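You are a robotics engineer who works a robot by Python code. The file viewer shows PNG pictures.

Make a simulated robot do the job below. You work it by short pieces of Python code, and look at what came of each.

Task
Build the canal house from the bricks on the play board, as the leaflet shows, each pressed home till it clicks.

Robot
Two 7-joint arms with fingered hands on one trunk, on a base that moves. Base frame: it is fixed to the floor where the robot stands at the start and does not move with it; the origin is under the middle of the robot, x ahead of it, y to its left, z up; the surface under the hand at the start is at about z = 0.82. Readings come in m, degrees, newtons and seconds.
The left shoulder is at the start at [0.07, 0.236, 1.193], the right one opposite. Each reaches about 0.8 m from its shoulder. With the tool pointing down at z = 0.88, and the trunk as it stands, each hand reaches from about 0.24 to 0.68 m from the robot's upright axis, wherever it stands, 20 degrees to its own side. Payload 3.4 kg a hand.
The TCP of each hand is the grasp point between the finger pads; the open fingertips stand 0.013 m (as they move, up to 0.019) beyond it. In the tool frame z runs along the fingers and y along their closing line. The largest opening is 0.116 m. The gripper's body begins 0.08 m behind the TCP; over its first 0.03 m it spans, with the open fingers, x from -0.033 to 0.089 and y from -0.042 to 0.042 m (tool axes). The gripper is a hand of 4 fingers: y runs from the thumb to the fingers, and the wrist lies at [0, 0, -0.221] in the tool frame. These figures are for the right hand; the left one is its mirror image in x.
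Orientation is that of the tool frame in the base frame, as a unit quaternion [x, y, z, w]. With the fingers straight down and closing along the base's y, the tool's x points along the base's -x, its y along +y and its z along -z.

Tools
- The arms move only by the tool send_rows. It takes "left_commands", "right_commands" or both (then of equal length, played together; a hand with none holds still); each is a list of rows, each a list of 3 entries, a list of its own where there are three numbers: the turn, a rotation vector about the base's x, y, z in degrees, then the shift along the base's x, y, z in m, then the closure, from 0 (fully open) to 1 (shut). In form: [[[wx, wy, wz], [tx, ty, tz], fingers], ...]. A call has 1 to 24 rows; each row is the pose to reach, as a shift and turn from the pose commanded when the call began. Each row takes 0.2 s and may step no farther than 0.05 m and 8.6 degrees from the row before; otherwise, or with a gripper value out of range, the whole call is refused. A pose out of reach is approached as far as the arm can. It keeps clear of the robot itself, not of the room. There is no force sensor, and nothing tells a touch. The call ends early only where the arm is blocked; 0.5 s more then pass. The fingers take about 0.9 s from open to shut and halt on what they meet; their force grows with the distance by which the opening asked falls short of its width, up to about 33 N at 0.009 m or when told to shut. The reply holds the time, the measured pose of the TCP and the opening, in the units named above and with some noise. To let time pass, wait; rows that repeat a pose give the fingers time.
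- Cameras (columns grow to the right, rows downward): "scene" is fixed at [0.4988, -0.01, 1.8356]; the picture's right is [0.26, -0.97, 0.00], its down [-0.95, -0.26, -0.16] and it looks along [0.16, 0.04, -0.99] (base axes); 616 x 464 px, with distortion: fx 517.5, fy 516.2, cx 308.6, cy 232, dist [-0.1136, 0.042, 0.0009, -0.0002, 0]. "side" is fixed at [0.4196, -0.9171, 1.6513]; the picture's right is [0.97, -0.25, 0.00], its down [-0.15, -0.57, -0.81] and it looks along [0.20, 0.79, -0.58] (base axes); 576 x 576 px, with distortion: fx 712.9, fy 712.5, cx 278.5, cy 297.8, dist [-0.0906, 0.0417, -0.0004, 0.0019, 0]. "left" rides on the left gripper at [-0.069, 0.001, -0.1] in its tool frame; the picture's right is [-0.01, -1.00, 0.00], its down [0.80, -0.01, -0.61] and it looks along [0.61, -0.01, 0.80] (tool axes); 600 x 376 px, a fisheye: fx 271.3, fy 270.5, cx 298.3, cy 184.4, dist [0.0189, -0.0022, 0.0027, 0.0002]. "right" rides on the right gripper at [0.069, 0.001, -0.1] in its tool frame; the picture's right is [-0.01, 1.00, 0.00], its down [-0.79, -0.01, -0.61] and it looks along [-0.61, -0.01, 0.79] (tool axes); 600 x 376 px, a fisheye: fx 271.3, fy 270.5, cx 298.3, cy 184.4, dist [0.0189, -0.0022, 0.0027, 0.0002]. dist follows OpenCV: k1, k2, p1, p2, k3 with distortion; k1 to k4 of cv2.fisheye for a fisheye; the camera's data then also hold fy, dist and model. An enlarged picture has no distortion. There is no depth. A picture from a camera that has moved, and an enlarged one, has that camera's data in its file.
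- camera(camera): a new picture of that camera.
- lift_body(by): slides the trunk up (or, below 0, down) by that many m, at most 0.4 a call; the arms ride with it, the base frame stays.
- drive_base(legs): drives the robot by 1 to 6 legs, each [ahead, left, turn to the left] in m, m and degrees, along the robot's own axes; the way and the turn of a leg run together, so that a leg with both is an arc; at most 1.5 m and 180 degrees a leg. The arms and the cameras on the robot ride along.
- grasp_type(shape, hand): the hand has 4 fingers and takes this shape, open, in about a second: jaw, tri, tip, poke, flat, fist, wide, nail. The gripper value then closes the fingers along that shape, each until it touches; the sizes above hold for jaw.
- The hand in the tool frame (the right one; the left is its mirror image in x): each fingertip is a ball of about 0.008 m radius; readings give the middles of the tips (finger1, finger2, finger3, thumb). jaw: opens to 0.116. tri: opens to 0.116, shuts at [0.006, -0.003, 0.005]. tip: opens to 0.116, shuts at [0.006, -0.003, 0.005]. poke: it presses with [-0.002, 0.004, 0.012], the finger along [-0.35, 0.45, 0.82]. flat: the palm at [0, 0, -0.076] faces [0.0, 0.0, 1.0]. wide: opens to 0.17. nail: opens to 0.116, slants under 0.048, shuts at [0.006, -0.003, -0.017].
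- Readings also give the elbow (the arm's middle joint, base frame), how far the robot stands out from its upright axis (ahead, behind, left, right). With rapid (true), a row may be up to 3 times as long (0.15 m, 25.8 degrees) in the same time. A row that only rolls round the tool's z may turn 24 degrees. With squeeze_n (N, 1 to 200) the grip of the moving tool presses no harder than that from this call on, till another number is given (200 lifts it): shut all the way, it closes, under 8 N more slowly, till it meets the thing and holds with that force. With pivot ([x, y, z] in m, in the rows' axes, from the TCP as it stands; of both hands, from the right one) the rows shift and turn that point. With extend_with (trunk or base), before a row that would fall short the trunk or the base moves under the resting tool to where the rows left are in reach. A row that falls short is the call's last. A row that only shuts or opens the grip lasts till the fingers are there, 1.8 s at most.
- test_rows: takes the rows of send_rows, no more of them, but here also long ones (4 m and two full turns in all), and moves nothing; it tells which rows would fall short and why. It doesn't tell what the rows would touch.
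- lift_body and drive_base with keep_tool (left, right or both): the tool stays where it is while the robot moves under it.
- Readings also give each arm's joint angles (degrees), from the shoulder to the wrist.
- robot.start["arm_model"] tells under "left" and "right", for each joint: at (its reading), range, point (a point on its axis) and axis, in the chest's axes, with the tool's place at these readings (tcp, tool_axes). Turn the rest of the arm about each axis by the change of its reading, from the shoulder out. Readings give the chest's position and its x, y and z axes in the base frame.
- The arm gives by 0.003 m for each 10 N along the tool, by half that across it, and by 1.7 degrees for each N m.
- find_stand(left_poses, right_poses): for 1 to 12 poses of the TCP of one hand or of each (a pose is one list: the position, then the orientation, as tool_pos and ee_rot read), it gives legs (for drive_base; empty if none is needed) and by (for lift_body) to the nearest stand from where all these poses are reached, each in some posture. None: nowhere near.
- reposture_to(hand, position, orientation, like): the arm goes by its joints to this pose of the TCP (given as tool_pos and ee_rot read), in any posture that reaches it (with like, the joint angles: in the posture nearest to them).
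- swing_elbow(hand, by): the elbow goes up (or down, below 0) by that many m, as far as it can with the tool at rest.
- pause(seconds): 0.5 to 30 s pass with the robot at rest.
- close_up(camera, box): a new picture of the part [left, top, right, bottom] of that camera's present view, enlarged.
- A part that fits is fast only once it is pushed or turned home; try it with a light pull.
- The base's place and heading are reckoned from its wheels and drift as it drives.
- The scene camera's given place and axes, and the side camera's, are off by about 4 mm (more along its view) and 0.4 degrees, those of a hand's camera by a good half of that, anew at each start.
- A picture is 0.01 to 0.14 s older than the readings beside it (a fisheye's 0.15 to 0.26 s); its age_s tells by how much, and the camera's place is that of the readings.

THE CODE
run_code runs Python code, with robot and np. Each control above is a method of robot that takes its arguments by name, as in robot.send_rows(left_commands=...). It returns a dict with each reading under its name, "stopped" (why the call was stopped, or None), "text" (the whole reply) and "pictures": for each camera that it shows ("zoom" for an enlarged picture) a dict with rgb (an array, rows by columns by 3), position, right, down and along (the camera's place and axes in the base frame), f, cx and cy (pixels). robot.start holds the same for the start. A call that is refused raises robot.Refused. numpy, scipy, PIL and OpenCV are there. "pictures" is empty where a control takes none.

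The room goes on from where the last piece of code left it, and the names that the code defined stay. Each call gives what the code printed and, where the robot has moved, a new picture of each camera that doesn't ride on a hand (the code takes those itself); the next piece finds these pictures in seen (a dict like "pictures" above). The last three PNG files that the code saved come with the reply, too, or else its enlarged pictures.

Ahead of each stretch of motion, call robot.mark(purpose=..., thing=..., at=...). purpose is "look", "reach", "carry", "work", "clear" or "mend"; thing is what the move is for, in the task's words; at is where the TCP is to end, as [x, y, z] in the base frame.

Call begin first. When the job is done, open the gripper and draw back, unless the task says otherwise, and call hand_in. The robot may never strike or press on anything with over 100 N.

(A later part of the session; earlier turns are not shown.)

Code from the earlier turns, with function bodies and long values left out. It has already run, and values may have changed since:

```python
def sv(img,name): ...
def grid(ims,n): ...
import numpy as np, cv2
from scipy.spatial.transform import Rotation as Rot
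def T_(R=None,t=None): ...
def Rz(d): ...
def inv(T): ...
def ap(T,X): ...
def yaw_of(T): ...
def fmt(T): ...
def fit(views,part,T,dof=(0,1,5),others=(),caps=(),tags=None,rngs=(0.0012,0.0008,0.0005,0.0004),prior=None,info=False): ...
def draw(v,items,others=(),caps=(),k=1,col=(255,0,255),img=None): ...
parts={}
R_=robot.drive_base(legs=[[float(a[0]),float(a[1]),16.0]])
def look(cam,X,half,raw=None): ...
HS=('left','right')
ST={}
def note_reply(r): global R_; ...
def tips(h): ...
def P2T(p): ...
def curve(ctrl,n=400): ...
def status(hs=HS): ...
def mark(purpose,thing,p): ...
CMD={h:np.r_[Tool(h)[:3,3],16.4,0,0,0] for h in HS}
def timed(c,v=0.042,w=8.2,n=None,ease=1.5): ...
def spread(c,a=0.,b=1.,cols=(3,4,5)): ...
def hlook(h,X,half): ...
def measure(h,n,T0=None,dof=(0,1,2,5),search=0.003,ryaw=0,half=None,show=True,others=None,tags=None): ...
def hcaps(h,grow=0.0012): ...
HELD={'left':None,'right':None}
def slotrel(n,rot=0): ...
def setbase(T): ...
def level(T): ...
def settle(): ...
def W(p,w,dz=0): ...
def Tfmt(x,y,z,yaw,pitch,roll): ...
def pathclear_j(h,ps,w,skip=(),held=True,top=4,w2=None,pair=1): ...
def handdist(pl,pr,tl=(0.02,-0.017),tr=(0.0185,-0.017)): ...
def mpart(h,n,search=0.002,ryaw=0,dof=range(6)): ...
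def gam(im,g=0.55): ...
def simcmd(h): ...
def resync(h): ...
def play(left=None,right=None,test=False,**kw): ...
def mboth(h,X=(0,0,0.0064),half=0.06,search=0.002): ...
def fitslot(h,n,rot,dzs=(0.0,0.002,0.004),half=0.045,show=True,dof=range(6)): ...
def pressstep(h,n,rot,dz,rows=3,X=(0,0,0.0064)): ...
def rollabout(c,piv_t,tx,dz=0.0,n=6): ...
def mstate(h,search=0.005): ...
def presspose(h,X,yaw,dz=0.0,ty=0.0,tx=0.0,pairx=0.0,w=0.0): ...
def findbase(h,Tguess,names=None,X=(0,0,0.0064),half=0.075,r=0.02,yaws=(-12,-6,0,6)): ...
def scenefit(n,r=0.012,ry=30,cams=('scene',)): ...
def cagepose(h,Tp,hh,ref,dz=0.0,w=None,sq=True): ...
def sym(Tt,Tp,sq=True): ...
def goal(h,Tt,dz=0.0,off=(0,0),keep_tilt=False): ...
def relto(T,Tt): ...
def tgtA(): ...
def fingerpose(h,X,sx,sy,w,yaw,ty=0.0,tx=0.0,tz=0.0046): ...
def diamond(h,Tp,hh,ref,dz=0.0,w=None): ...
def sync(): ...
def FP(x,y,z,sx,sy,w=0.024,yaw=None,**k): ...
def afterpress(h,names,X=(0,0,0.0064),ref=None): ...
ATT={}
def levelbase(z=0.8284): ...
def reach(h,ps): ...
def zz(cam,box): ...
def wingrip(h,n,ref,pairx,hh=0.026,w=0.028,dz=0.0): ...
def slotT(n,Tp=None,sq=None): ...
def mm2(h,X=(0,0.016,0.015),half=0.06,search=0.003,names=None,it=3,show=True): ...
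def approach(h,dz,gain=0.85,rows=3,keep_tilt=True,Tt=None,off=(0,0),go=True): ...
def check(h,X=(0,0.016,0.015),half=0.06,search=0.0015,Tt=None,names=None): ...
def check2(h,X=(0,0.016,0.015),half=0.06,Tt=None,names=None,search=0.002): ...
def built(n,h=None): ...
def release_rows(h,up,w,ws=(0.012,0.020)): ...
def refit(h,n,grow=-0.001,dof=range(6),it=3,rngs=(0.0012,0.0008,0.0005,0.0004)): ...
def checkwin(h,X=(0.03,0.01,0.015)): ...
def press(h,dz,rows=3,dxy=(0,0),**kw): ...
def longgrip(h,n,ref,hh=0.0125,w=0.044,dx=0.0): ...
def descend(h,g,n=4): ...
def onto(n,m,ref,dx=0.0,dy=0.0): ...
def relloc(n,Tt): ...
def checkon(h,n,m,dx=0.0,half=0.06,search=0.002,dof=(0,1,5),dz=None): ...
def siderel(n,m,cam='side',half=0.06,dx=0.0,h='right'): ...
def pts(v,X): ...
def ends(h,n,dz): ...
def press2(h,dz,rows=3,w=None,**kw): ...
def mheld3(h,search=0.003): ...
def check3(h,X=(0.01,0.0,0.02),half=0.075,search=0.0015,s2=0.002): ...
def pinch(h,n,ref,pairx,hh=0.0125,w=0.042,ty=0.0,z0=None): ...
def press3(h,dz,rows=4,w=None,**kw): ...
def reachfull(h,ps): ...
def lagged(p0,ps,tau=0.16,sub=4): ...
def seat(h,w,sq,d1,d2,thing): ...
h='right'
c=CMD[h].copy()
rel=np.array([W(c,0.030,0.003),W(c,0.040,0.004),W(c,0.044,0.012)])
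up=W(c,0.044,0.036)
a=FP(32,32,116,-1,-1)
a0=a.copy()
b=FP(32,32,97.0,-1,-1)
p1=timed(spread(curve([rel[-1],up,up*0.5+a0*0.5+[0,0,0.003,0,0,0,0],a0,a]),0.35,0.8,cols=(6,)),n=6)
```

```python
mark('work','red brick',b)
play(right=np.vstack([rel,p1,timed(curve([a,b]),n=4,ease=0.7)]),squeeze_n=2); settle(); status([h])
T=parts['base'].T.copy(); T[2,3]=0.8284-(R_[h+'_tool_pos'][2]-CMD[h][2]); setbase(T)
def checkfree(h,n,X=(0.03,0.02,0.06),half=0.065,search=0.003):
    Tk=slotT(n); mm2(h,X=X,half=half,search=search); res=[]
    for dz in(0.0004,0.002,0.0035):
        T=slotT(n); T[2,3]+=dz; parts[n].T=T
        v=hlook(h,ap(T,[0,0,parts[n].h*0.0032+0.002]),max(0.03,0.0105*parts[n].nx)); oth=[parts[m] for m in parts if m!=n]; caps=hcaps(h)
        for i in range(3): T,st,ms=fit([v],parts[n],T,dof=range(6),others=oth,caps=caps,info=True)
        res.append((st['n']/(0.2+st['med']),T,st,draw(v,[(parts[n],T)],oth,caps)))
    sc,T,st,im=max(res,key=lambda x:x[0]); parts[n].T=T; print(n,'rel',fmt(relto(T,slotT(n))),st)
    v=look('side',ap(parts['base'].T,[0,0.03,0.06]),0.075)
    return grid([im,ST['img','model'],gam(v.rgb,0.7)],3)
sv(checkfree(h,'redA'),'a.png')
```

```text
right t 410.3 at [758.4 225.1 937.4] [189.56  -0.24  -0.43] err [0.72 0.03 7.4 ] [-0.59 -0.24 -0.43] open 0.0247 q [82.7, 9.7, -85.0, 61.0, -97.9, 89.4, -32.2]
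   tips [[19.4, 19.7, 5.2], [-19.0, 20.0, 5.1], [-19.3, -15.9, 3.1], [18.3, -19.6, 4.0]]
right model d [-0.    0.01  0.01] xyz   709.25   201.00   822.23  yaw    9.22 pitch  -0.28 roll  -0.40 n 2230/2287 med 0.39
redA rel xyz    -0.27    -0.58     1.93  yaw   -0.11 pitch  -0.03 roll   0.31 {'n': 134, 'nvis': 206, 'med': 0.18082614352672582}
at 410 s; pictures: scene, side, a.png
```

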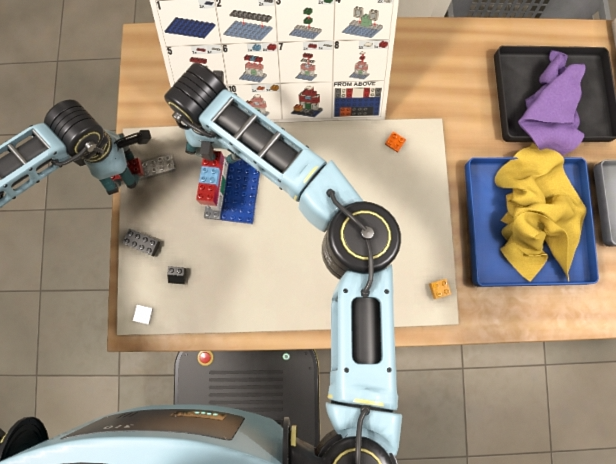

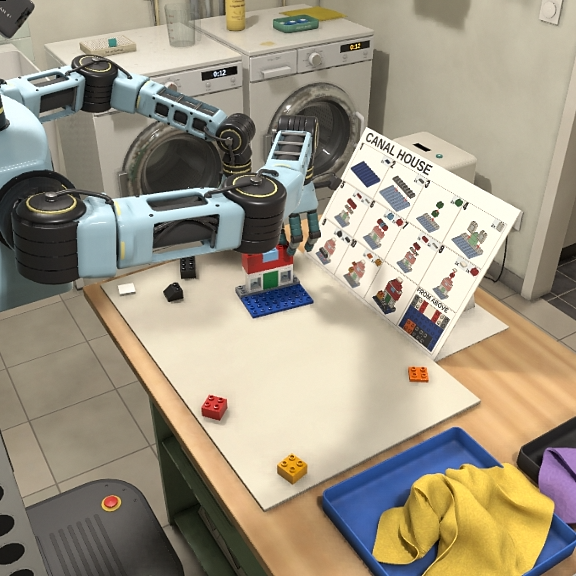

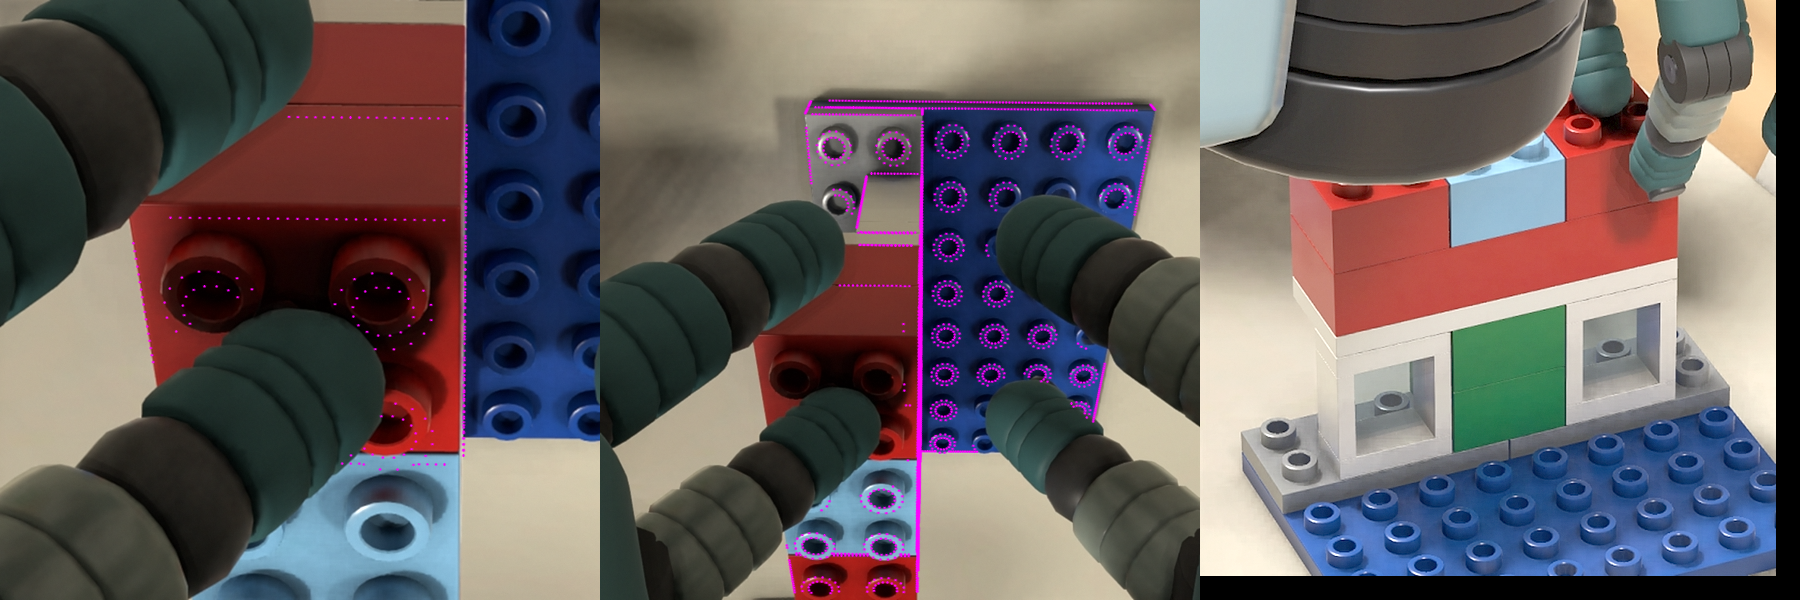

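```python
parts['redA'].T=slotT('redA'); built('redA'); levelbase()
h='left'; mheld3(h); T=measure(h,'whiteA',search=0.004,ryaw=1.5,dof=(0,1,2,5),half=0.06,show=False); T=measure(h,'whiteA',T,search=0,dof=range(6),half=0.06); parts['whiteA'].T=level(T)
Tt=onto('red4','whiteA',yaw_of(parts['red4'].T)); print('rel',relloc('red4',Tt))
gl=goal(h,Tt,0.0075,keep_tilt=True); m=gl.copy(); m[2]=CMD[h][2]; pl=timed(curve([CMD[h],m,gl]),n=5)
im=scenefit('redC',r=0.004,ry=6)
h='right'; gR=diamond('right',parts['redC'].T,0.0125,190,w=0.024); hR=W(gR,0.024,0.024); print(gR.round(4))
c0=CMD[h]; c1=W(c0,0.024,0.012); m1=W(c0,0.024,0.036); m2=hR.copy(); m2[2]=m1[2]-0.03
pr=np.vstack([c1,timed(spread(curve([c1,m1,m1*0.9+m2*0.1+[0,0,0.008,0,0,0,0],m2,hR]),0.15,0.9,cols=(3,)),v=0.045,ease=2)])
print(len(pr),pathclear_j(h,lagged(c0,pr)[5:],0.024),pathclear_j('left',pl,0.028))
PL=np.vstack([[CMD['left']]*(len(pr)-len(pl)),pl]); print([round(handdist(a,b,(0.022,0.005),(0.022,0.005))) for a,b in zip(PL,pr)])
mark('carry','2x4 red brick onto the white plate (left hand); right hand to the last red brick',gl)
play(left=PL,right=pr,squeeze_n=8); settle(); status()
h='left'; mheld3(h); T=measure(h,'whiteA',search=0.003,ryaw=1,dof=(0,1,2,5),half=0.06,show=False); T=measure(h,'whiteA',T,search=0,dof=(0,1,2,5),half=0.06); parts['whiteA'].T=level(T)
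print('rel',relloc('red4',onto('red4','whiteA',yaw_of(parts['red4'].T))))
TB=mpart('right','redC',search=0.004,ryaw=1.5,dof=(0,1,2,5))
sv(grid([ST['img','red4'],ST['img','whiteA'],ST['img','redC']],3),'a.png')
```

```text
left red4 d [ 0. -0.  0.] xyz   683.79   416.52   853.20  yaw  -59.34 pitch  -0.62 roll  -0.18 n 445/449 med 0.31
   in tool xyz    -1.66    -0.46    17.49  yaw -177.39 pitch   0.62 roll 179.82 moved [-0.  0. -0.]
left whiteA d [ 0.01 -0.14 -0.15] xyz   707.22   380.40   831.75  yaw  -58.80 pitch  -0.69 roll  -0.64 n 358/370 med 0.36
rel xyz   -43.03    -1.33    15.05  yaw   -0.54 pitch  -0.62 roll  -0.18
redC xyz   539.41   -84.42   828.00  yaw -121.52 pitch   0.00 roll   0.00 {'n': 35, 'nvis': 326, 'med': 0.5656479222323443} d [ 2.3 -3.8  0. ]
[ 5.394000e-01 -8.440000e-02  8.453000e-01  1.934803e+02  0.000000e+00
  0.000000e+00  7.931000e-01]
13 {'redC': 12.9, 'redA': 17.5, 'lblue': 19.3, 'board': 27.6} {'whiteA': 4.3, 'board': 15.8, 'redA': 56.0, 'lblue': 66.3}
[58, 61, 82, 112, 147, 185, 224, 265, 303, 337, 361, 367, 367]
Traceback (most recent call last):
  File "code224", line 13, in <module>
    play(left=PL,right=pr,squeeze_n=8); settle(); status()
    ~~~~^^^^^^^^^^^^^^^^^^^^^^^^^^^^^^
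  File "code117", line 13, in play
    if not t.startswith('every'): raise RuntimeError(t[:400])
                                  ^^^^^^^^^^^^^^^^^^^^^^^^^^^
RuntimeError: right hand would fall short: row 11, 12, 13 (row 11: joint 4 at its end (1 is at the shoulder); short by 0.04 m and 0.0 degrees; the last pose is in reach with the trunk moved by 0.05 m; with extend_with the robot looks for a place from which the rows are in reach)
left fingertips at the last pose, as now bent (base frame): [[0.733, 0.377, 0.858], [0.713, 0.41, 0.858], [0.677, 0.386, 0.858], [0.69
at 410 s; pictures: scene, side, 2215_zoom.png, 2216_zoom.png, 2217_zoom.png
```

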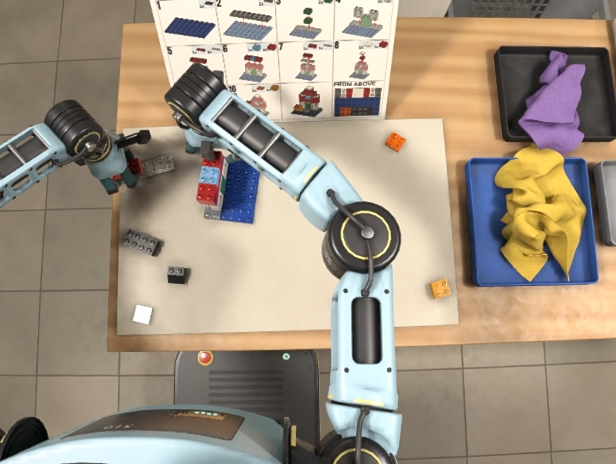

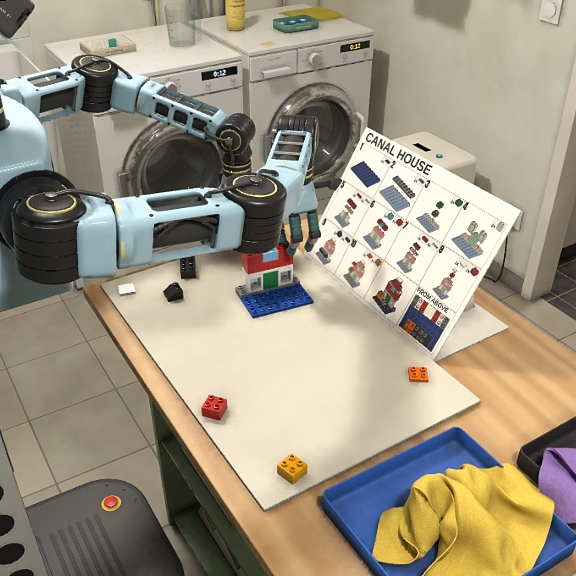

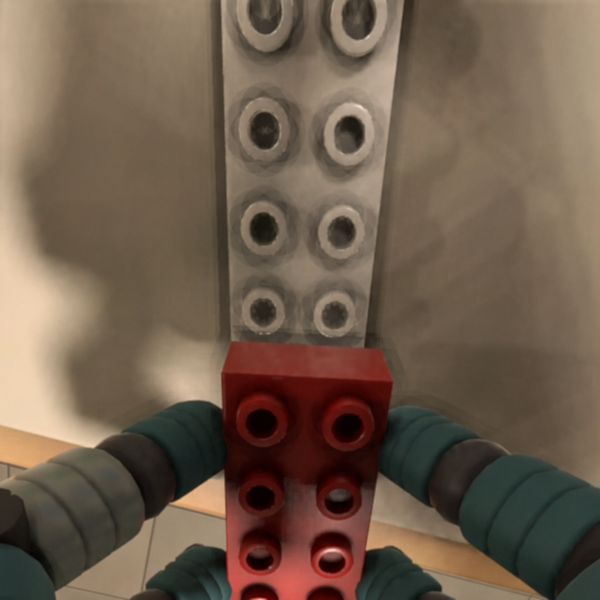

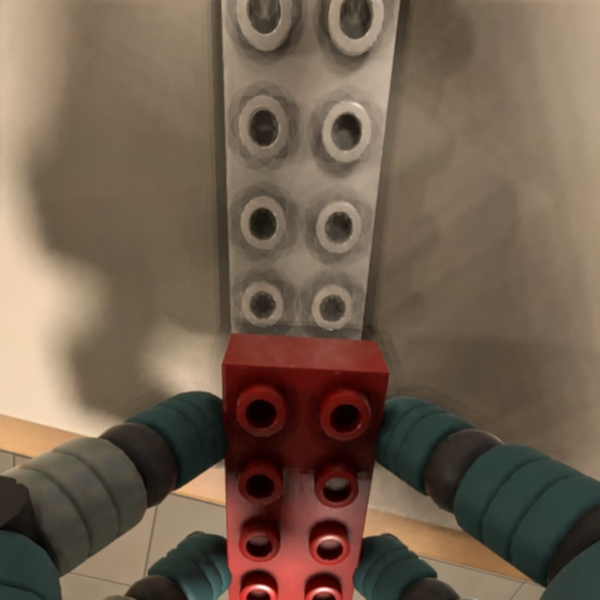

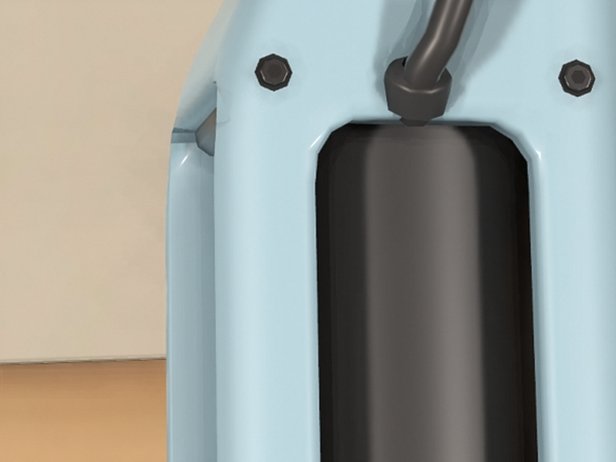

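```python
parts['redC'].T=Tfmt(537.14,-80.58,828.4,-123.69,0,0)
h='right'; gR=diamond('right',parts['redC'].T,0.0125,190,w=0.024); print(gR.round(4))
c0=CMD[h]; m1=W(c0,0.024,0.036)
for dz in(0,0.012,0.024,0.04):
    mid=W(gR,0.024,0.05); mid[:2]+=[0.07,0.05]
    print(dz,reachfull(h,[m1,mid,W(gR,0.024,dz)])[:250])
print(R_['right_elbow'] if 'right_elbow' in R_ else [k for k in R_])
```

```text
[ 5.3710e-01 -8.0600e-02  8.4570e-01  1.9131e+02  0.0000e+00  0.0000e+00
  7.9310e-01]
0 right hand would fall short: row 3 (row 3: joint 4 at its end (1 is at the shoulder); short by 0.013 m and 0.0 degrees; the last pose is in reach with the trunk moved by 0.05 m; with extend_with the robot looks for a place from which the rows are in 
0.012 right hand would fall short: row 3 (row 3: joint 4 at its end (1 is at the shoulder); short by 0.022 m and 0.0 degrees; the last pose is in reach with the trunk moved by 0.05 m; with extend_with the robot looks for a place from which the rows are in 
0.024 right hand would fall short: row 3 (row 3: joint 4 at its end (1 is at the shoulder); short by 0.027 m and 0.0 degrees; the last pose is in reach with the trunk moved by 0.05 m; with extend_with the robot looks for a place from which the rows are in 
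0.04 right hand would fall short: row 3 (row 3: joint 4 at its end (1 is at the shoulder); short by 0.032 m and 0.0 degrees; the last pose is in reach with the trunk moved by 0.05 m; with extend_with the robot looks for a place from which the rows are in 
[0.613, -0.0445, 1.1653]
at 410 s; pictures: scene, side
```

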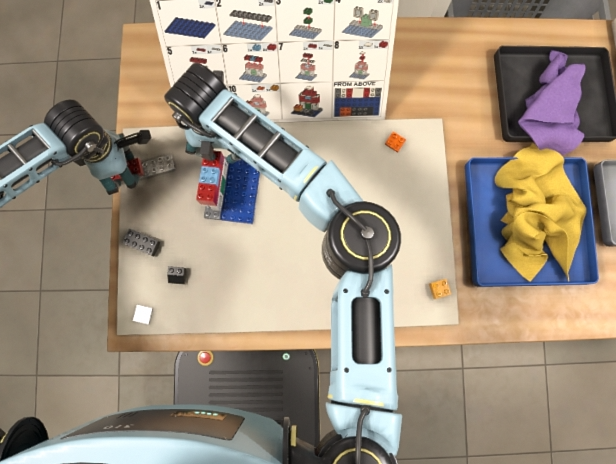

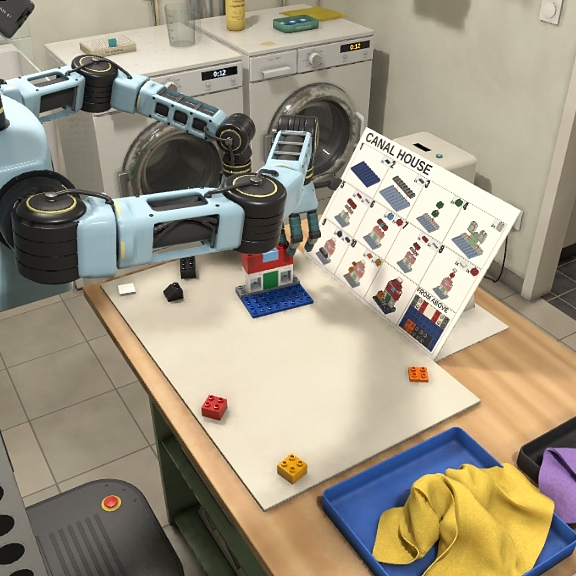

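```python
print({k:R_[k] for k in R_ if 'chest' in k or 'body' in k or 'trunk' in k})
def pq(p): 
    T=P2T(p); return [float(x) for x in np.r_[T[:3,3],Rot.from_matrix(T[:3,:3]).as_quat()]]
Tb=parts['base'].T
def slotpose(h,n,yaw,hh=0.0125,dz=0): 
    Ts=Tb@slotrel(n,0); return np.r_[Ts[:2,3],Ts[2,3]+hh+0.0048+dz,yaw,0,0,0.7]
def at(n,yaw,dz=0,hh=0.0125): return np.r_[parts[n].T[:2,3],0.8284+hh+0.0048+dz,yaw,0,0,0.7]
RP={'redC':at('redC',191),'redC+':at('redC',191,0.04),'redCs':slotpose('right','redC',145,dz=0.02),'yellow':at('yellow',166),'yellow+':at('yellow',166,0.04),'orange':at('orange',200),'ys':slotpose('right','yellow',190)}
LP={'tile':at('tile',0,-0.008),'tile+':at('tile',0,0.04),'slope':at('slope',10),'slope+':at('slope',10,0.04),'black':at('black',-7),'wA':at('whiteA',-58,-0.01),'red4s':slotpose('left','red4',10,dz=0.02),'tiles':slotpose('left','tile',10,dz=0.01),'bs':slotpose('left','black',10),'ss':slotpose('left','slope',10)}
for k,p in RP.items(): print(k,{a:b for a,b in robot.find_stand(right_poses=[pq(p)]).items() if a in('legs','by')})
for k,p in LP.items(): print(k,{a:b for a,b in robot.find_stand(left_poses=[pq(p)]).items() if a in('legs','by')})
print(robot.find_stand(left_poses=[pq(p) for p in LP.values()],right_poses=[pq(p) for p in RP.values()])['text'])
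```

```text
{'trunk travel left (down, up)': [-0.702, 0.238], 'chest position': [0.2147, 0.1024, 1.1958], 'chest axes': [[0.9595, 0.2817, -0.0022], [-0.2817, 0.9595, -0.0003], [0.0021, 0.0009, 1.0]]}
redC {'legs': [], 'by': 0.1}
redC+ {'legs': [], 'by': 0.1}
redCs {'legs': [[0.0, 0.075, 0.0]], 'by': 0.0}
yellow {'legs': [], 'by': 0.0}
yellow+ {'legs': [], 'by': 0.0}
orange {'legs': [[0.0, 0.0, 30.0]], 'by': -0.1}
ys {'legs': [], 'by': 0.0}
tile {'legs': [], 'by': 0.0}
tile+ {'legs': [], 'by': 0.0}
slope {'legs': [], 'by': 0.0}
slope+ {'legs': [], 'by': 0.0}
black {'legs': [], 'by': 0.0}
wA {'legs': [[0.0, 0.0, -15.0]], 'by': 0.0}
red4s {'legs': [[0.0, 0.0, -15.0]], 'by': 0.0}
tiles {'legs': [[0.0, 0.0, -15.0]], 'by': 0.0}
bs {'legs': [[0.0, -0.15, 0.0]], 'by': 0.0}
ss {'legs': [[0.0, 0.0, -30.0]], 'by': 0.0}
legs: None
by: None
at 410 s; pictures: scene, side
```

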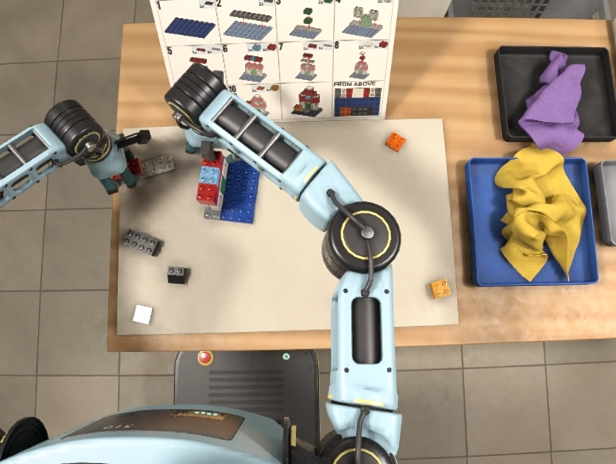

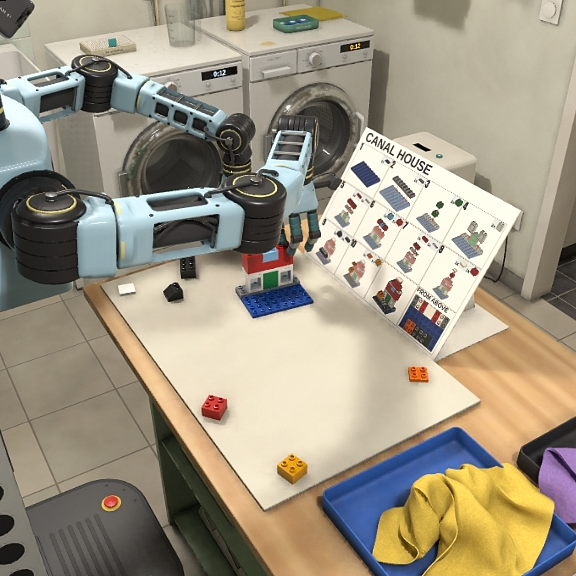

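```python
mark('clear','red brick (trunk up to reach the last red brick)',W(CMD['right'],0.024,0.055))
r=robot.lift_body(by=0.055,keep_tool='left'); note_reply(r); CMD['right'][2]+=0.055; settle(); status(); print(r.get('stopped'),R_['chest position'])
for hh in HS: print(hh,simcmd(hh)[0]*1000)
```

```text
left t 412.5 at [684.3 415.6 868.4] [-5.659e+01  2.100e-01 -3.000e-02] err [ 1.02 -2.52 -2.33] [ 0.14  0.21 -0.03] open 0.0309 q [83.4, 29.0, -109.0, 73.2, -89.5, 67.1, -117.9]
   tips [[-19.3, 20.6, 3.5], [18.2, 21.3, 3.9], [18.8, -20.6, 4.2], [-18.2, -23.0, 3.7]]
right t 412.5 at [757.4 224.5 984.3] [1.8967e+02 1.0000e-02 1.8000e-01] err [-0.25 -0.56 -0.72] [-0.49  0.01  0.18] open 0.0252 q [82.6, 9.8, -85.4, 61.6, -98.3, 89.5, -31.7]
   tips [[19.4, 19.7, 5.2], [-19.0, 20.0, 5.1], [-18.9, -20.0, 3.9], [18.3, -19.6, 4.0]]
None [0.2171, 0.102, 1.2476]
left [ 0.56496909 -2.22062745 -2.36134451]
right [-0.57068962  0.3254759  -0.8       ]
at 412 s; pictures: scene, side
```

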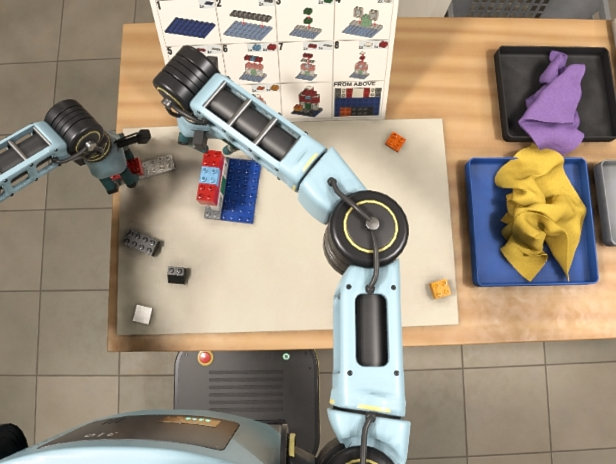

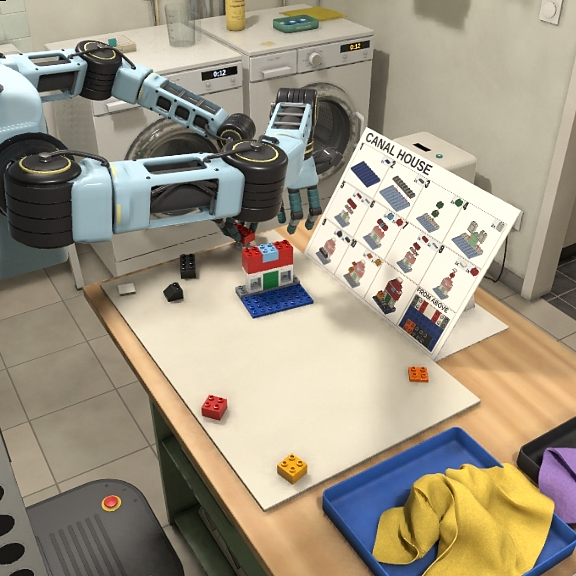

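```python
d=np.array([0.0007,-0.0023,-0.0023]); CMD['left'][:3]+=d; parts['whiteA'].T[:3,3]+=d; CMD['right'][:3]+=[-0.0004,0,-0.0007]
h='right'; mm2(h,X=(0.02,0.02,0.06),half=0.065,search=0.003)
h='left'; mheld3(h); T=measure(h,'whiteA',search=0.004,ryaw=1.5,dof=(0,1,2,5),half=0.06,show=False); T=measure(h,'whiteA',T,search=0,dof=range(6),half=0.06); parts['whiteA'].T=level(T)
Tt=onto('red4','whiteA',yaw_of(parts['red4'].T)); print('rel',relloc('red4',Tt))
gl=goal(h,Tt,0.008,keep_tilt=True); m=gl.copy(); m[2]=CMD[h][2]; pl=timed(curve([CMD[h],m,gl]),n=5)
h='right'; gR=diamond('right',parts['redC'].T,0.0125,190,w=0.024); hR=W(gR,0.024,0.022); print(gR.round(4))
c0=CMD[h]; m1=c0.copy(); m1[:2]+=[-0.02,-0.08]; m2=hR.copy(); m2[2]=0.895; m2[:2]+=[0.04,0.035]
pr=timed(spread(curve([c0,m1,m2,hR]),0.15,0.9,cols=(3,)),v=0.045,ease=2)
print(len(pr),pathclear_j(h,lagged(c0,pr),0.024),pathclear_j('left',pl,0.028))
PL=np.vstack([[CMD['left']]*(len(pr)-len(pl)),pl]); print([round(handdist(a,b,(0.022,0.005),(0.022,0.005))) for a,b in zip(PL,pr)])
mark('carry','2x4 red brick onto the white plate (left hand); right hand to the last red brick',gl)
play(left=PL,right=pr,squeeze_n=8); settle(); status()
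h='left'; mheld3(h); T=measure(h,'whiteA',search=0.003,ryaw=1,dof=(0,1,2,5),half=0.06,show=False); T=measure(h,'whiteA',T,search=0,dof=(0,1,2,5),half=0.06); parts['whiteA'].T=level(T)
print('rel',relloc('red4',onto('red4','whiteA',yaw_of(parts['red4'].T))))
TB=mpart('right','redC',search=0.004,ryaw=1.5,dof=(0,1,2,5))
sv(grid([ST['img','red4'],ST['img','whiteA'],ST['img','redC']],3),'a.png')
```

```text
right model d [-0.  0. -0.] xyz   708.72   202.35   828.09  yaw    9.05 pitch  -0.05 roll   0.38 n 2238/2322 med 0.28
left red4 d [ 0.01 -0.    0.01] xyz   684.51   414.23   850.92  yaw  -59.36 pitch  -0.57 roll  -0.18 n 447/449 med 0.32
   in tool xyz    -1.66    -0.44    17.47  yaw -177.37 pitch   0.57 roll 179.82 moved [-0.  0. -0.]
left whiteA d [ 0.01 -0.11 -0.07] xyz   707.24   377.82   829.69  yaw  -58.73 pitch  -0.66 roll  -0.34 n 366/371 med 0.34
rel xyz   -42.92    -0.53    14.83  yaw   -0.63 pitch  -0.57 roll  -0.18
[ 5.3710e-01 -8.0600e-02  8.4570e-01  1.9131e+02  0.0000e+00  0.0000e+00
  7.9310e-01]
11 {'redC': 8.8, 'board': 25.6, 'redA': 41.8, 'lblue': 42.9} {'whiteA': 4.6, 'board': 14.2, 'redA': 52.5, 'lblue': 63.1}
[80, 104, 136, 170, 206, 242, 278, 311, 338, 357, 364]
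left t 416.6 at [706.6 380.2 860.4] [-56.06   0.4   -0.09] err [-0.09  0.75 -1.18] [ 0.04  0.4  -0.09] open 0.0305 q [81.2, 20.4, -107.9, 64.3, -88.6, 67.8, -117.5]
   tips [[-19.3, 20.6, 3.5], [18.2, 21.3, 3.9], [18.8, -20.6, 4.2], [-19.2, -22.7, 3.8]]
right t 416.6 at [537.8 -81.2 869. ] [ 1.9108e+02  1.3000e-01 -1.7000e-01] err [ 0.66 -0.57  1.35] [-0.23  0.13 -0.17] open 0.0249 q [58.4, 84.2, -98.6, 141.6, -125.2, 68.7, -20.4]
   tips [[19.4, 19.7, 5.2], [-19.0, 20.0, 5.1], [-18.9, -20.0, 3.9], [19.3, -21.3, 3.3]]
left red4 d [ 0.   -0.    0.01] xyz   707.45   377.94   843.88  yaw  -58.32 pitch  -0.27 roll   0.21 n 443/448 med 0.33
   in tool xyz    -1.67    -0.20    17.68  yaw -177.78 pitch   0.27 roll -179.79 moved [-0.01  0.   -0.02]
left whiteA d [-0.    0.01  0.01] xyz   708.67   377.98   831.44  yaw  -58.68 pitch   0.00 roll   0.00 n 147/151 med 0.27
rel xyz    -0.60    -1.05     6.03  yaw    0.36 pitch  -0.27 roll   0.21
right redC d [-0.06  0.03 -0.19] xyz   537.87   -82.30   827.55  yaw -123.63 pitch   0.00 roll   0.00 n 268/270 med 0.29
   in tool xyz     0.38     1.83    40.15  yaw  134.94 pitch   0.00 roll 180.00
   tips in part [[-0.8, 26.1, 34.9], [26.5, -0.9, 35.0], [-1.8, -29.1, 36.2], [-29.7, -2.9, 36.8]]
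at 417 s; pictures: scene, side, a.png
```

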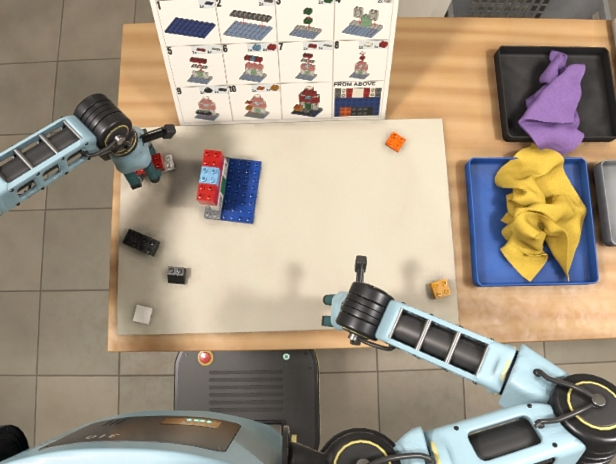

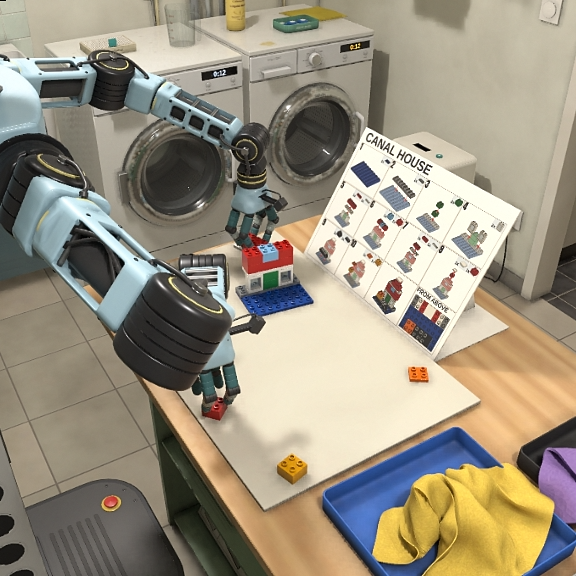

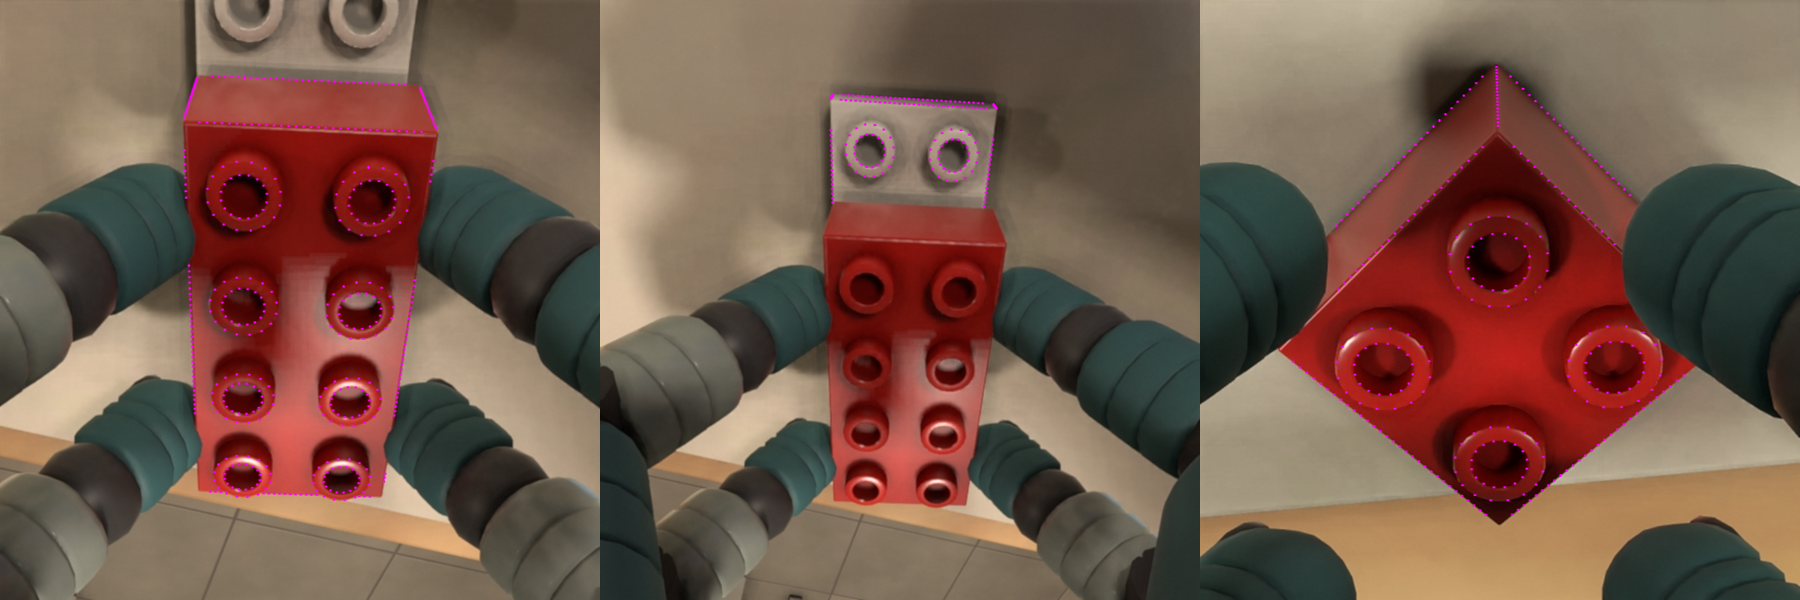

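```python
Tt=onto('red4','whiteA',yaw_of(parts['red4'].T)); pl=approach('left',0.002,gain=0.65,rows=3,Tt=Tt,go=False)
gR=diamond('right',parts['redC'].T,0.0128,190,w=0.024); gR[:2]=CMD['right'][:2]+0.8*(gR[:2]-CMD['right'][:2])
pr=np.vstack([descend('right',gR)]+[W(gR,w) for w in(0.016,0.0115,0.007,0.007)])
play(left=pl,right=pr,squeeze_n=8); settle(); status()
h='left'; mheld3(h); T=measure(h,'whiteA',search=0.003,ryaw=1,dof=(0,1,2,5),half=0.06,show=False); T=measure(h,'whiteA',T,search=0,dof=(0,1,2,5),half=0.06); parts['whiteA'].T=level(T)
print('rel',relloc('red4',onto('red4','whiteA',yaw_of(parts['red4'].T))))
TB=mpart('right','redC',search=0.002,ryaw=7.5,dof=(0,1,2,5)); TB=mpart('right','redC',search=0)
sv(grid([ST['img','red4'],ST['img','whiteA'],ST['img','redC']],3),'a.png')
```

```text
left t 420.3 at [707.1 379.2 857.3] [-56.11   0.42  -0.21] err [-0.43 -0.23 -0.22] [ 0.35  0.42 -0.21] open 0.0305 q [80.8, 19.9, -107.9, 63.4, -88.6, 67.7, -117.9]
   tips [[-19.3, 20.6, 3.5], [18.2, 21.3, 3.9], [18.8, -20.6, 4.2], [-19.2, -22.7, 3.8]]
right t 420.3 at [538.7 -81.9 843.5] [ 1.9116e+02  1.1000e-01 -2.3000e-01] err [ 0.93  0.01 -1.68] [-0.21  0.11 -0.23] open 0.0116 q [55.8, 81.5, -100.0, 137.8, -128.5, 66.0, -19.6]
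   tips [[18.2, 10.4, 2.7], [-19.2, 7.6, 2.9], [-18.8, -11.1, 2.8], [18.7, -10.2, 2.2]]
left red4 d [0. 0. 0.] xyz   708.23   377.95   839.84  yaw  -58.68 pitch  -0.28 roll   0.17 n 438/448 med 0.35
   in tool xyz    -1.67    -0.21    17.69  yaw -177.78 pitch   0.28 roll -179.83 moved [-0.   -0.01 -0.01]
left whiteA d [-0.01  0.   -0.  ] xyz   708.05   378.04   829.79  yaw  -59.00 pitch   0.00 roll   0.00 n 144/148 med 0.28
rel xyz     0.17     0.10     3.65  yaw    0.32 pitch  -0.28 roll   0.17
right redC d [ 0.   -0.02  0.04] xyz   537.18   -80.99   830.15  yaw -117.55 pitch   0.00 roll   0.00 n 193/196 med 0.41
   in tool xyz    -0.34    -1.06    15.00  yaw  128.92 pitch   0.00 roll 180.00
   tips in part [[-2.7, 21.6, 12.3], [18.6, -9.2, 12.1], [3.8, -20.7, 12.2], [-19.1, 9.1, 12.8]]
right redC d [-0.01  0.   -0.01] xyz   537.33   -81.22   830.15  yaw -117.09 pitch  -0.38 roll   0.69 n 191/197 med 0.22
   in tool xyz    -0.24    -0.80    15.00  yaw  128.46 pitch   0.38 roll -179.31
   tips in part [[-2.6, 21.6, 12.1], [18.5, -9.5, 12.1], [3.6, -20.8, 12.4], [-19.1, 9.1, 12.8]]
at 420 s; pictures: scene, side, a.png
```

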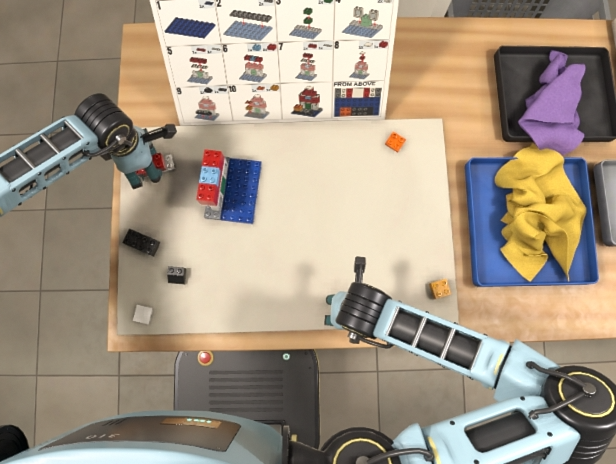

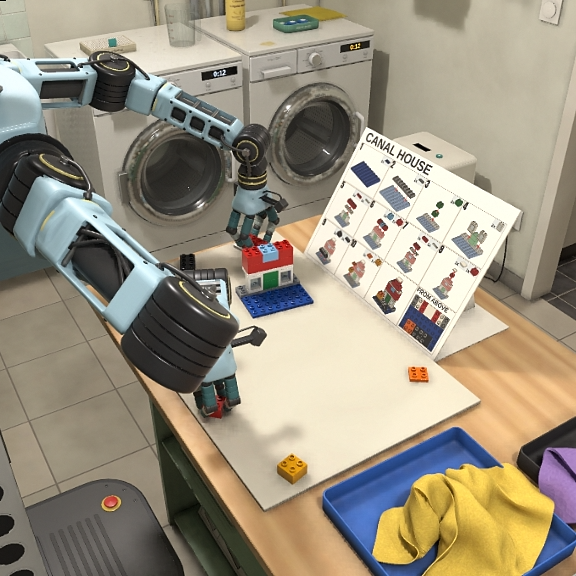

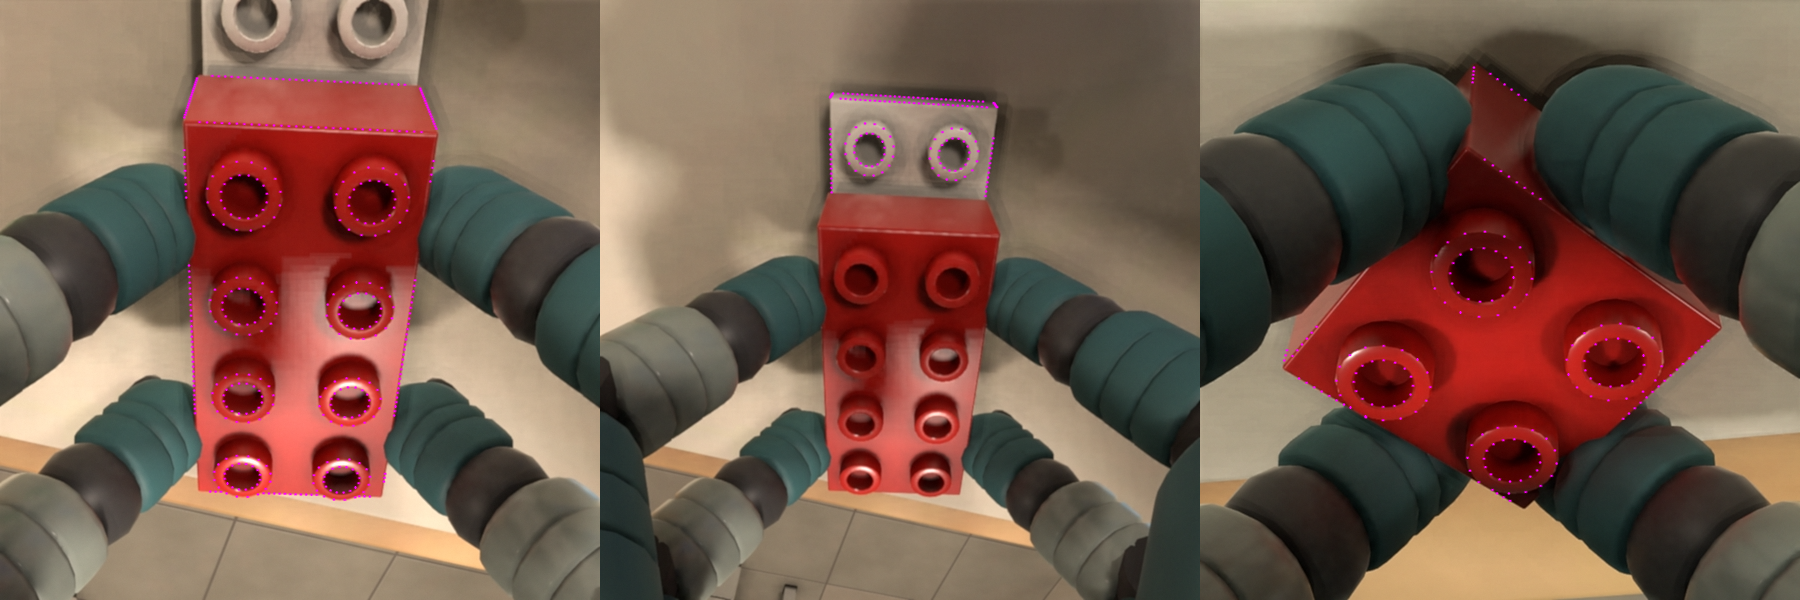

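```python
HELD['right']=('redC',inv(P2T(CMD['right']))@parts['redC'].T)
h='left'; mark('work','2x4 red brick onto white plate',W(CMD[h],0.020,-0.016))
def firm(h,w,sq):
    p=W(CMD[h],w); play(**{h:[p,p]},squeeze_n=sq); settle(); status([h]); return np.abs(tips(h)[:,1])
ty=firm(h,0.020,24); assert ty.mean()<0.0216
press2(h,0.0155,rows=6)
def checkwA():
    mheld3(h,0.004); T=parts['whiteA'].T.copy(); T[2,3]=0.8290-(R_[h+'_tool_pos'][2]-CMD[h][2]); parts['whiteA'].T=T
    T=measure(h,'whiteA',search=0.003,ryaw=1,dof=(0,1,2,5),half=0.06,show=False); T=measure(h,'whiteA',T,search=0,dof=(0,1,2,5),half=0.06); parts['whiteA'].T=level(T)
    print('rel',relloc('red4',onto('red4','whiteA',yaw_of(parts['red4'].T))))
    v=look('side',np.r_[parts['red4'].T[:2,3],0.84],0.05)
    return grid([ST['img','red4'],ST['img','whiteA'],gam(v.rgb,0.7)],3)
sv(checkwA(),'a.png')
```

```text
left t 421.5 at [707.1 379.2 857.3] [-56.11   0.42  -0.21] err [-0.43 -0.23 -0.22] [ 0.35  0.42 -0.21] open 0.0305 q [80.8, 19.9, -107.9, 63.4, -88.6, 67.7, -117.9]
   tips [[-19.3, 20.6, 3.5], [18.8, 20.9, 3.8], [18.6, -20.1, 4.0], [-18.4, -21.7, 3.4]]
left t 423.5 at [708.2 379.6 851.9] [-56.48   0.51   0.06] err [0.74 0.11 9.89] [-0.01  0.51  0.06] open 0.0313 q [79.7, 18.7, -107.9, 61.0, -88.7, 67.1, -119.2]
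   tips [[-18.4, 18.3, 4.1], [18.7, 20.1, 3.6], [18.6, -20.1, 4.0], [-18.4, -21.7, 3.4]]
left red4 d [-0.  0. -0.] xyz   708.18   378.10   825.84  yaw  -57.94 pitch  -0.60 roll  -0.03 n 403/413 med 0.34
   in tool xyz    -1.53    -0.17    16.19  yaw -178.52 pitch   0.60 roll 179.97 moved [-0.02  0.   -0.01]
left whiteA d [-0.01 -0.02 -0.04] xyz   708.24   377.90   820.36  yaw  -57.86 pitch   0.00 roll   0.00 n 144/148 med 0.27
rel xyz    -0.20     0.06    -0.92  yaw   -0.08 pitch  -0.60 roll  -0.03
at 424 s; pictures: scene, side, a.png
```

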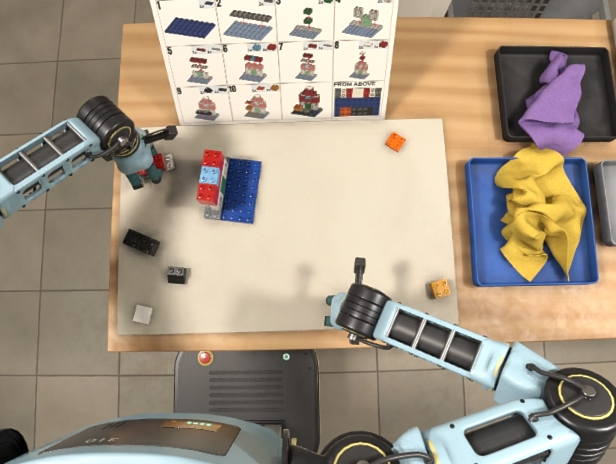

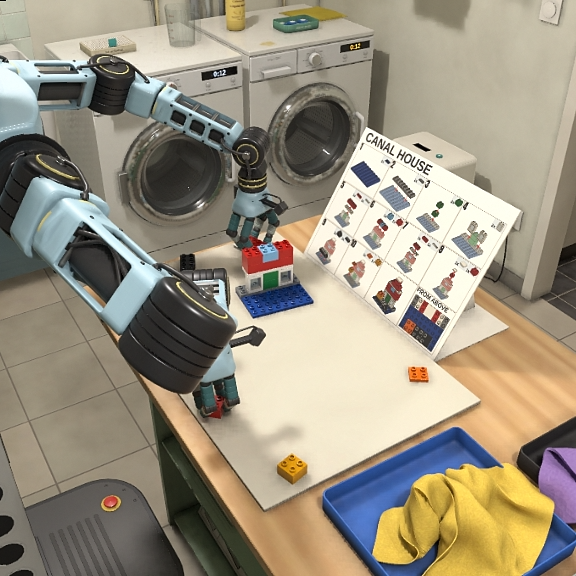

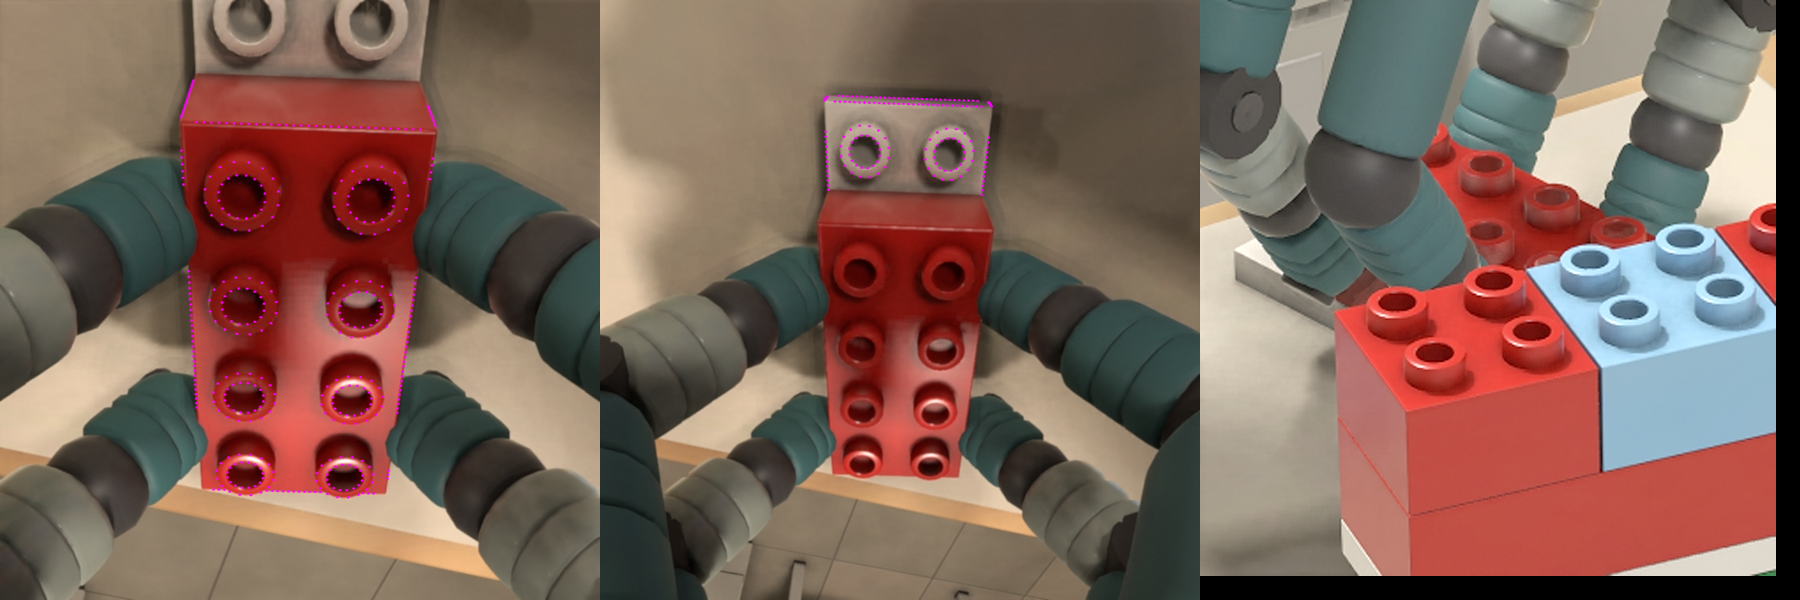

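```python
h='left'
ATT['whiteA']=('red4',T_(None,[0,0,-0.0064])); 
n,H=HELD[h]; H=H.copy(); H[2,3]+=0.001; HELD[h]=(n,H); sync(); levelbase()
Tt=sym(parts['base'].T@slotrel('red4',0),T_(Rz(yaw_of(parts['red4'].T)+67)),False); g=goal(h,Tt,0.013,keep_tilt=True); print(fmt(Tt),g.round(4))
c0=CMD[h]; c1=c0.copy(); c1[2]+=0.012; m1=c0.copy(); m1[2]=g[2]+0.012; m2=g.copy(); m2[2]+=0.016; m2[1]+=0.01
pl=np.vstack([c1,timed(spread(curve([c1,m1,m2,g]),0.15,0.85,cols=(3,)),v=0.034,ease=2)])
def pathclear_att(h,ps,w,child):
    n,H=HELD[h]; a=pathclear_j(h,ps,w,skip=[child]); HELD[h]=(child,H@ATT[child][1]); b=pathclear_j(h,ps,w,skip=[n]); HELD[h]=(n,H); return a,b
cl=pathclear_att(h,lagged(c0,pl)[6:],0.028,'whiteA'); print(len(pl),cl); assert min(cl[1].values())>5
mark('carry','2x4 red brick with white plate',g)
r=play(left=pl); settle(); status([h])
sv(check3('left',X=(0.02,0.01,0.05),half=0.075,search=0.004,s2=0.003),'a.png')
```

```text
xyz   703.69   233.95   930.80  yaw    9.05 pitch   0.00 roll   0.00 [ 0.7022  0.2338  0.961  10.5265  0.      0.      0.8276]
14 ({'redB': 15.4, 'lblue': 15.6, 'redA': 16.0, 'red6': 34.5}, {'redB': 9.0, 'lblue': 9.3, 'redA': 9.6, 'red6': 27.9})
left t 427.5 at [700.8 231.9 960.9] [10.49  0.13  0.07] err [-1.4  -1.92 -0.13] [-0.03  0.13  0.07] open 0.0313 q [90.3, 7.1, -103.6, 71.1, -85.2, 77.3, -32.4]
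   tips [[-18.8, 20.5, 4.3], [18.7, 20.1, 3.6], [18.7, -20.5, 2.6], [-18.4, -21.7, 3.4]]
left red4 d [-0.01 -0.01 -0.01] xyz   704.17   233.84   944.25  yaw    8.87 pitch  -0.98 roll  -0.57 n 442/446 med 0.30
   in tool xyz    -1.97    -0.36    16.73  yaw -178.34 pitch   0.98 roll 179.43 moved [0.01 0.02 0.02]
left model d [-0.01 -0.   -0.  ] xyz   711.03   204.80   828.68  yaw    8.54 pitch  -0.39 roll   0.30 n 1246/1307 med 0.25
rel xyz    -1.70    -1.67    13.04  yaw    0.32 pitch  -0.60 roll  -0.87
at 427 s; pictures: scene, side, a.png
```

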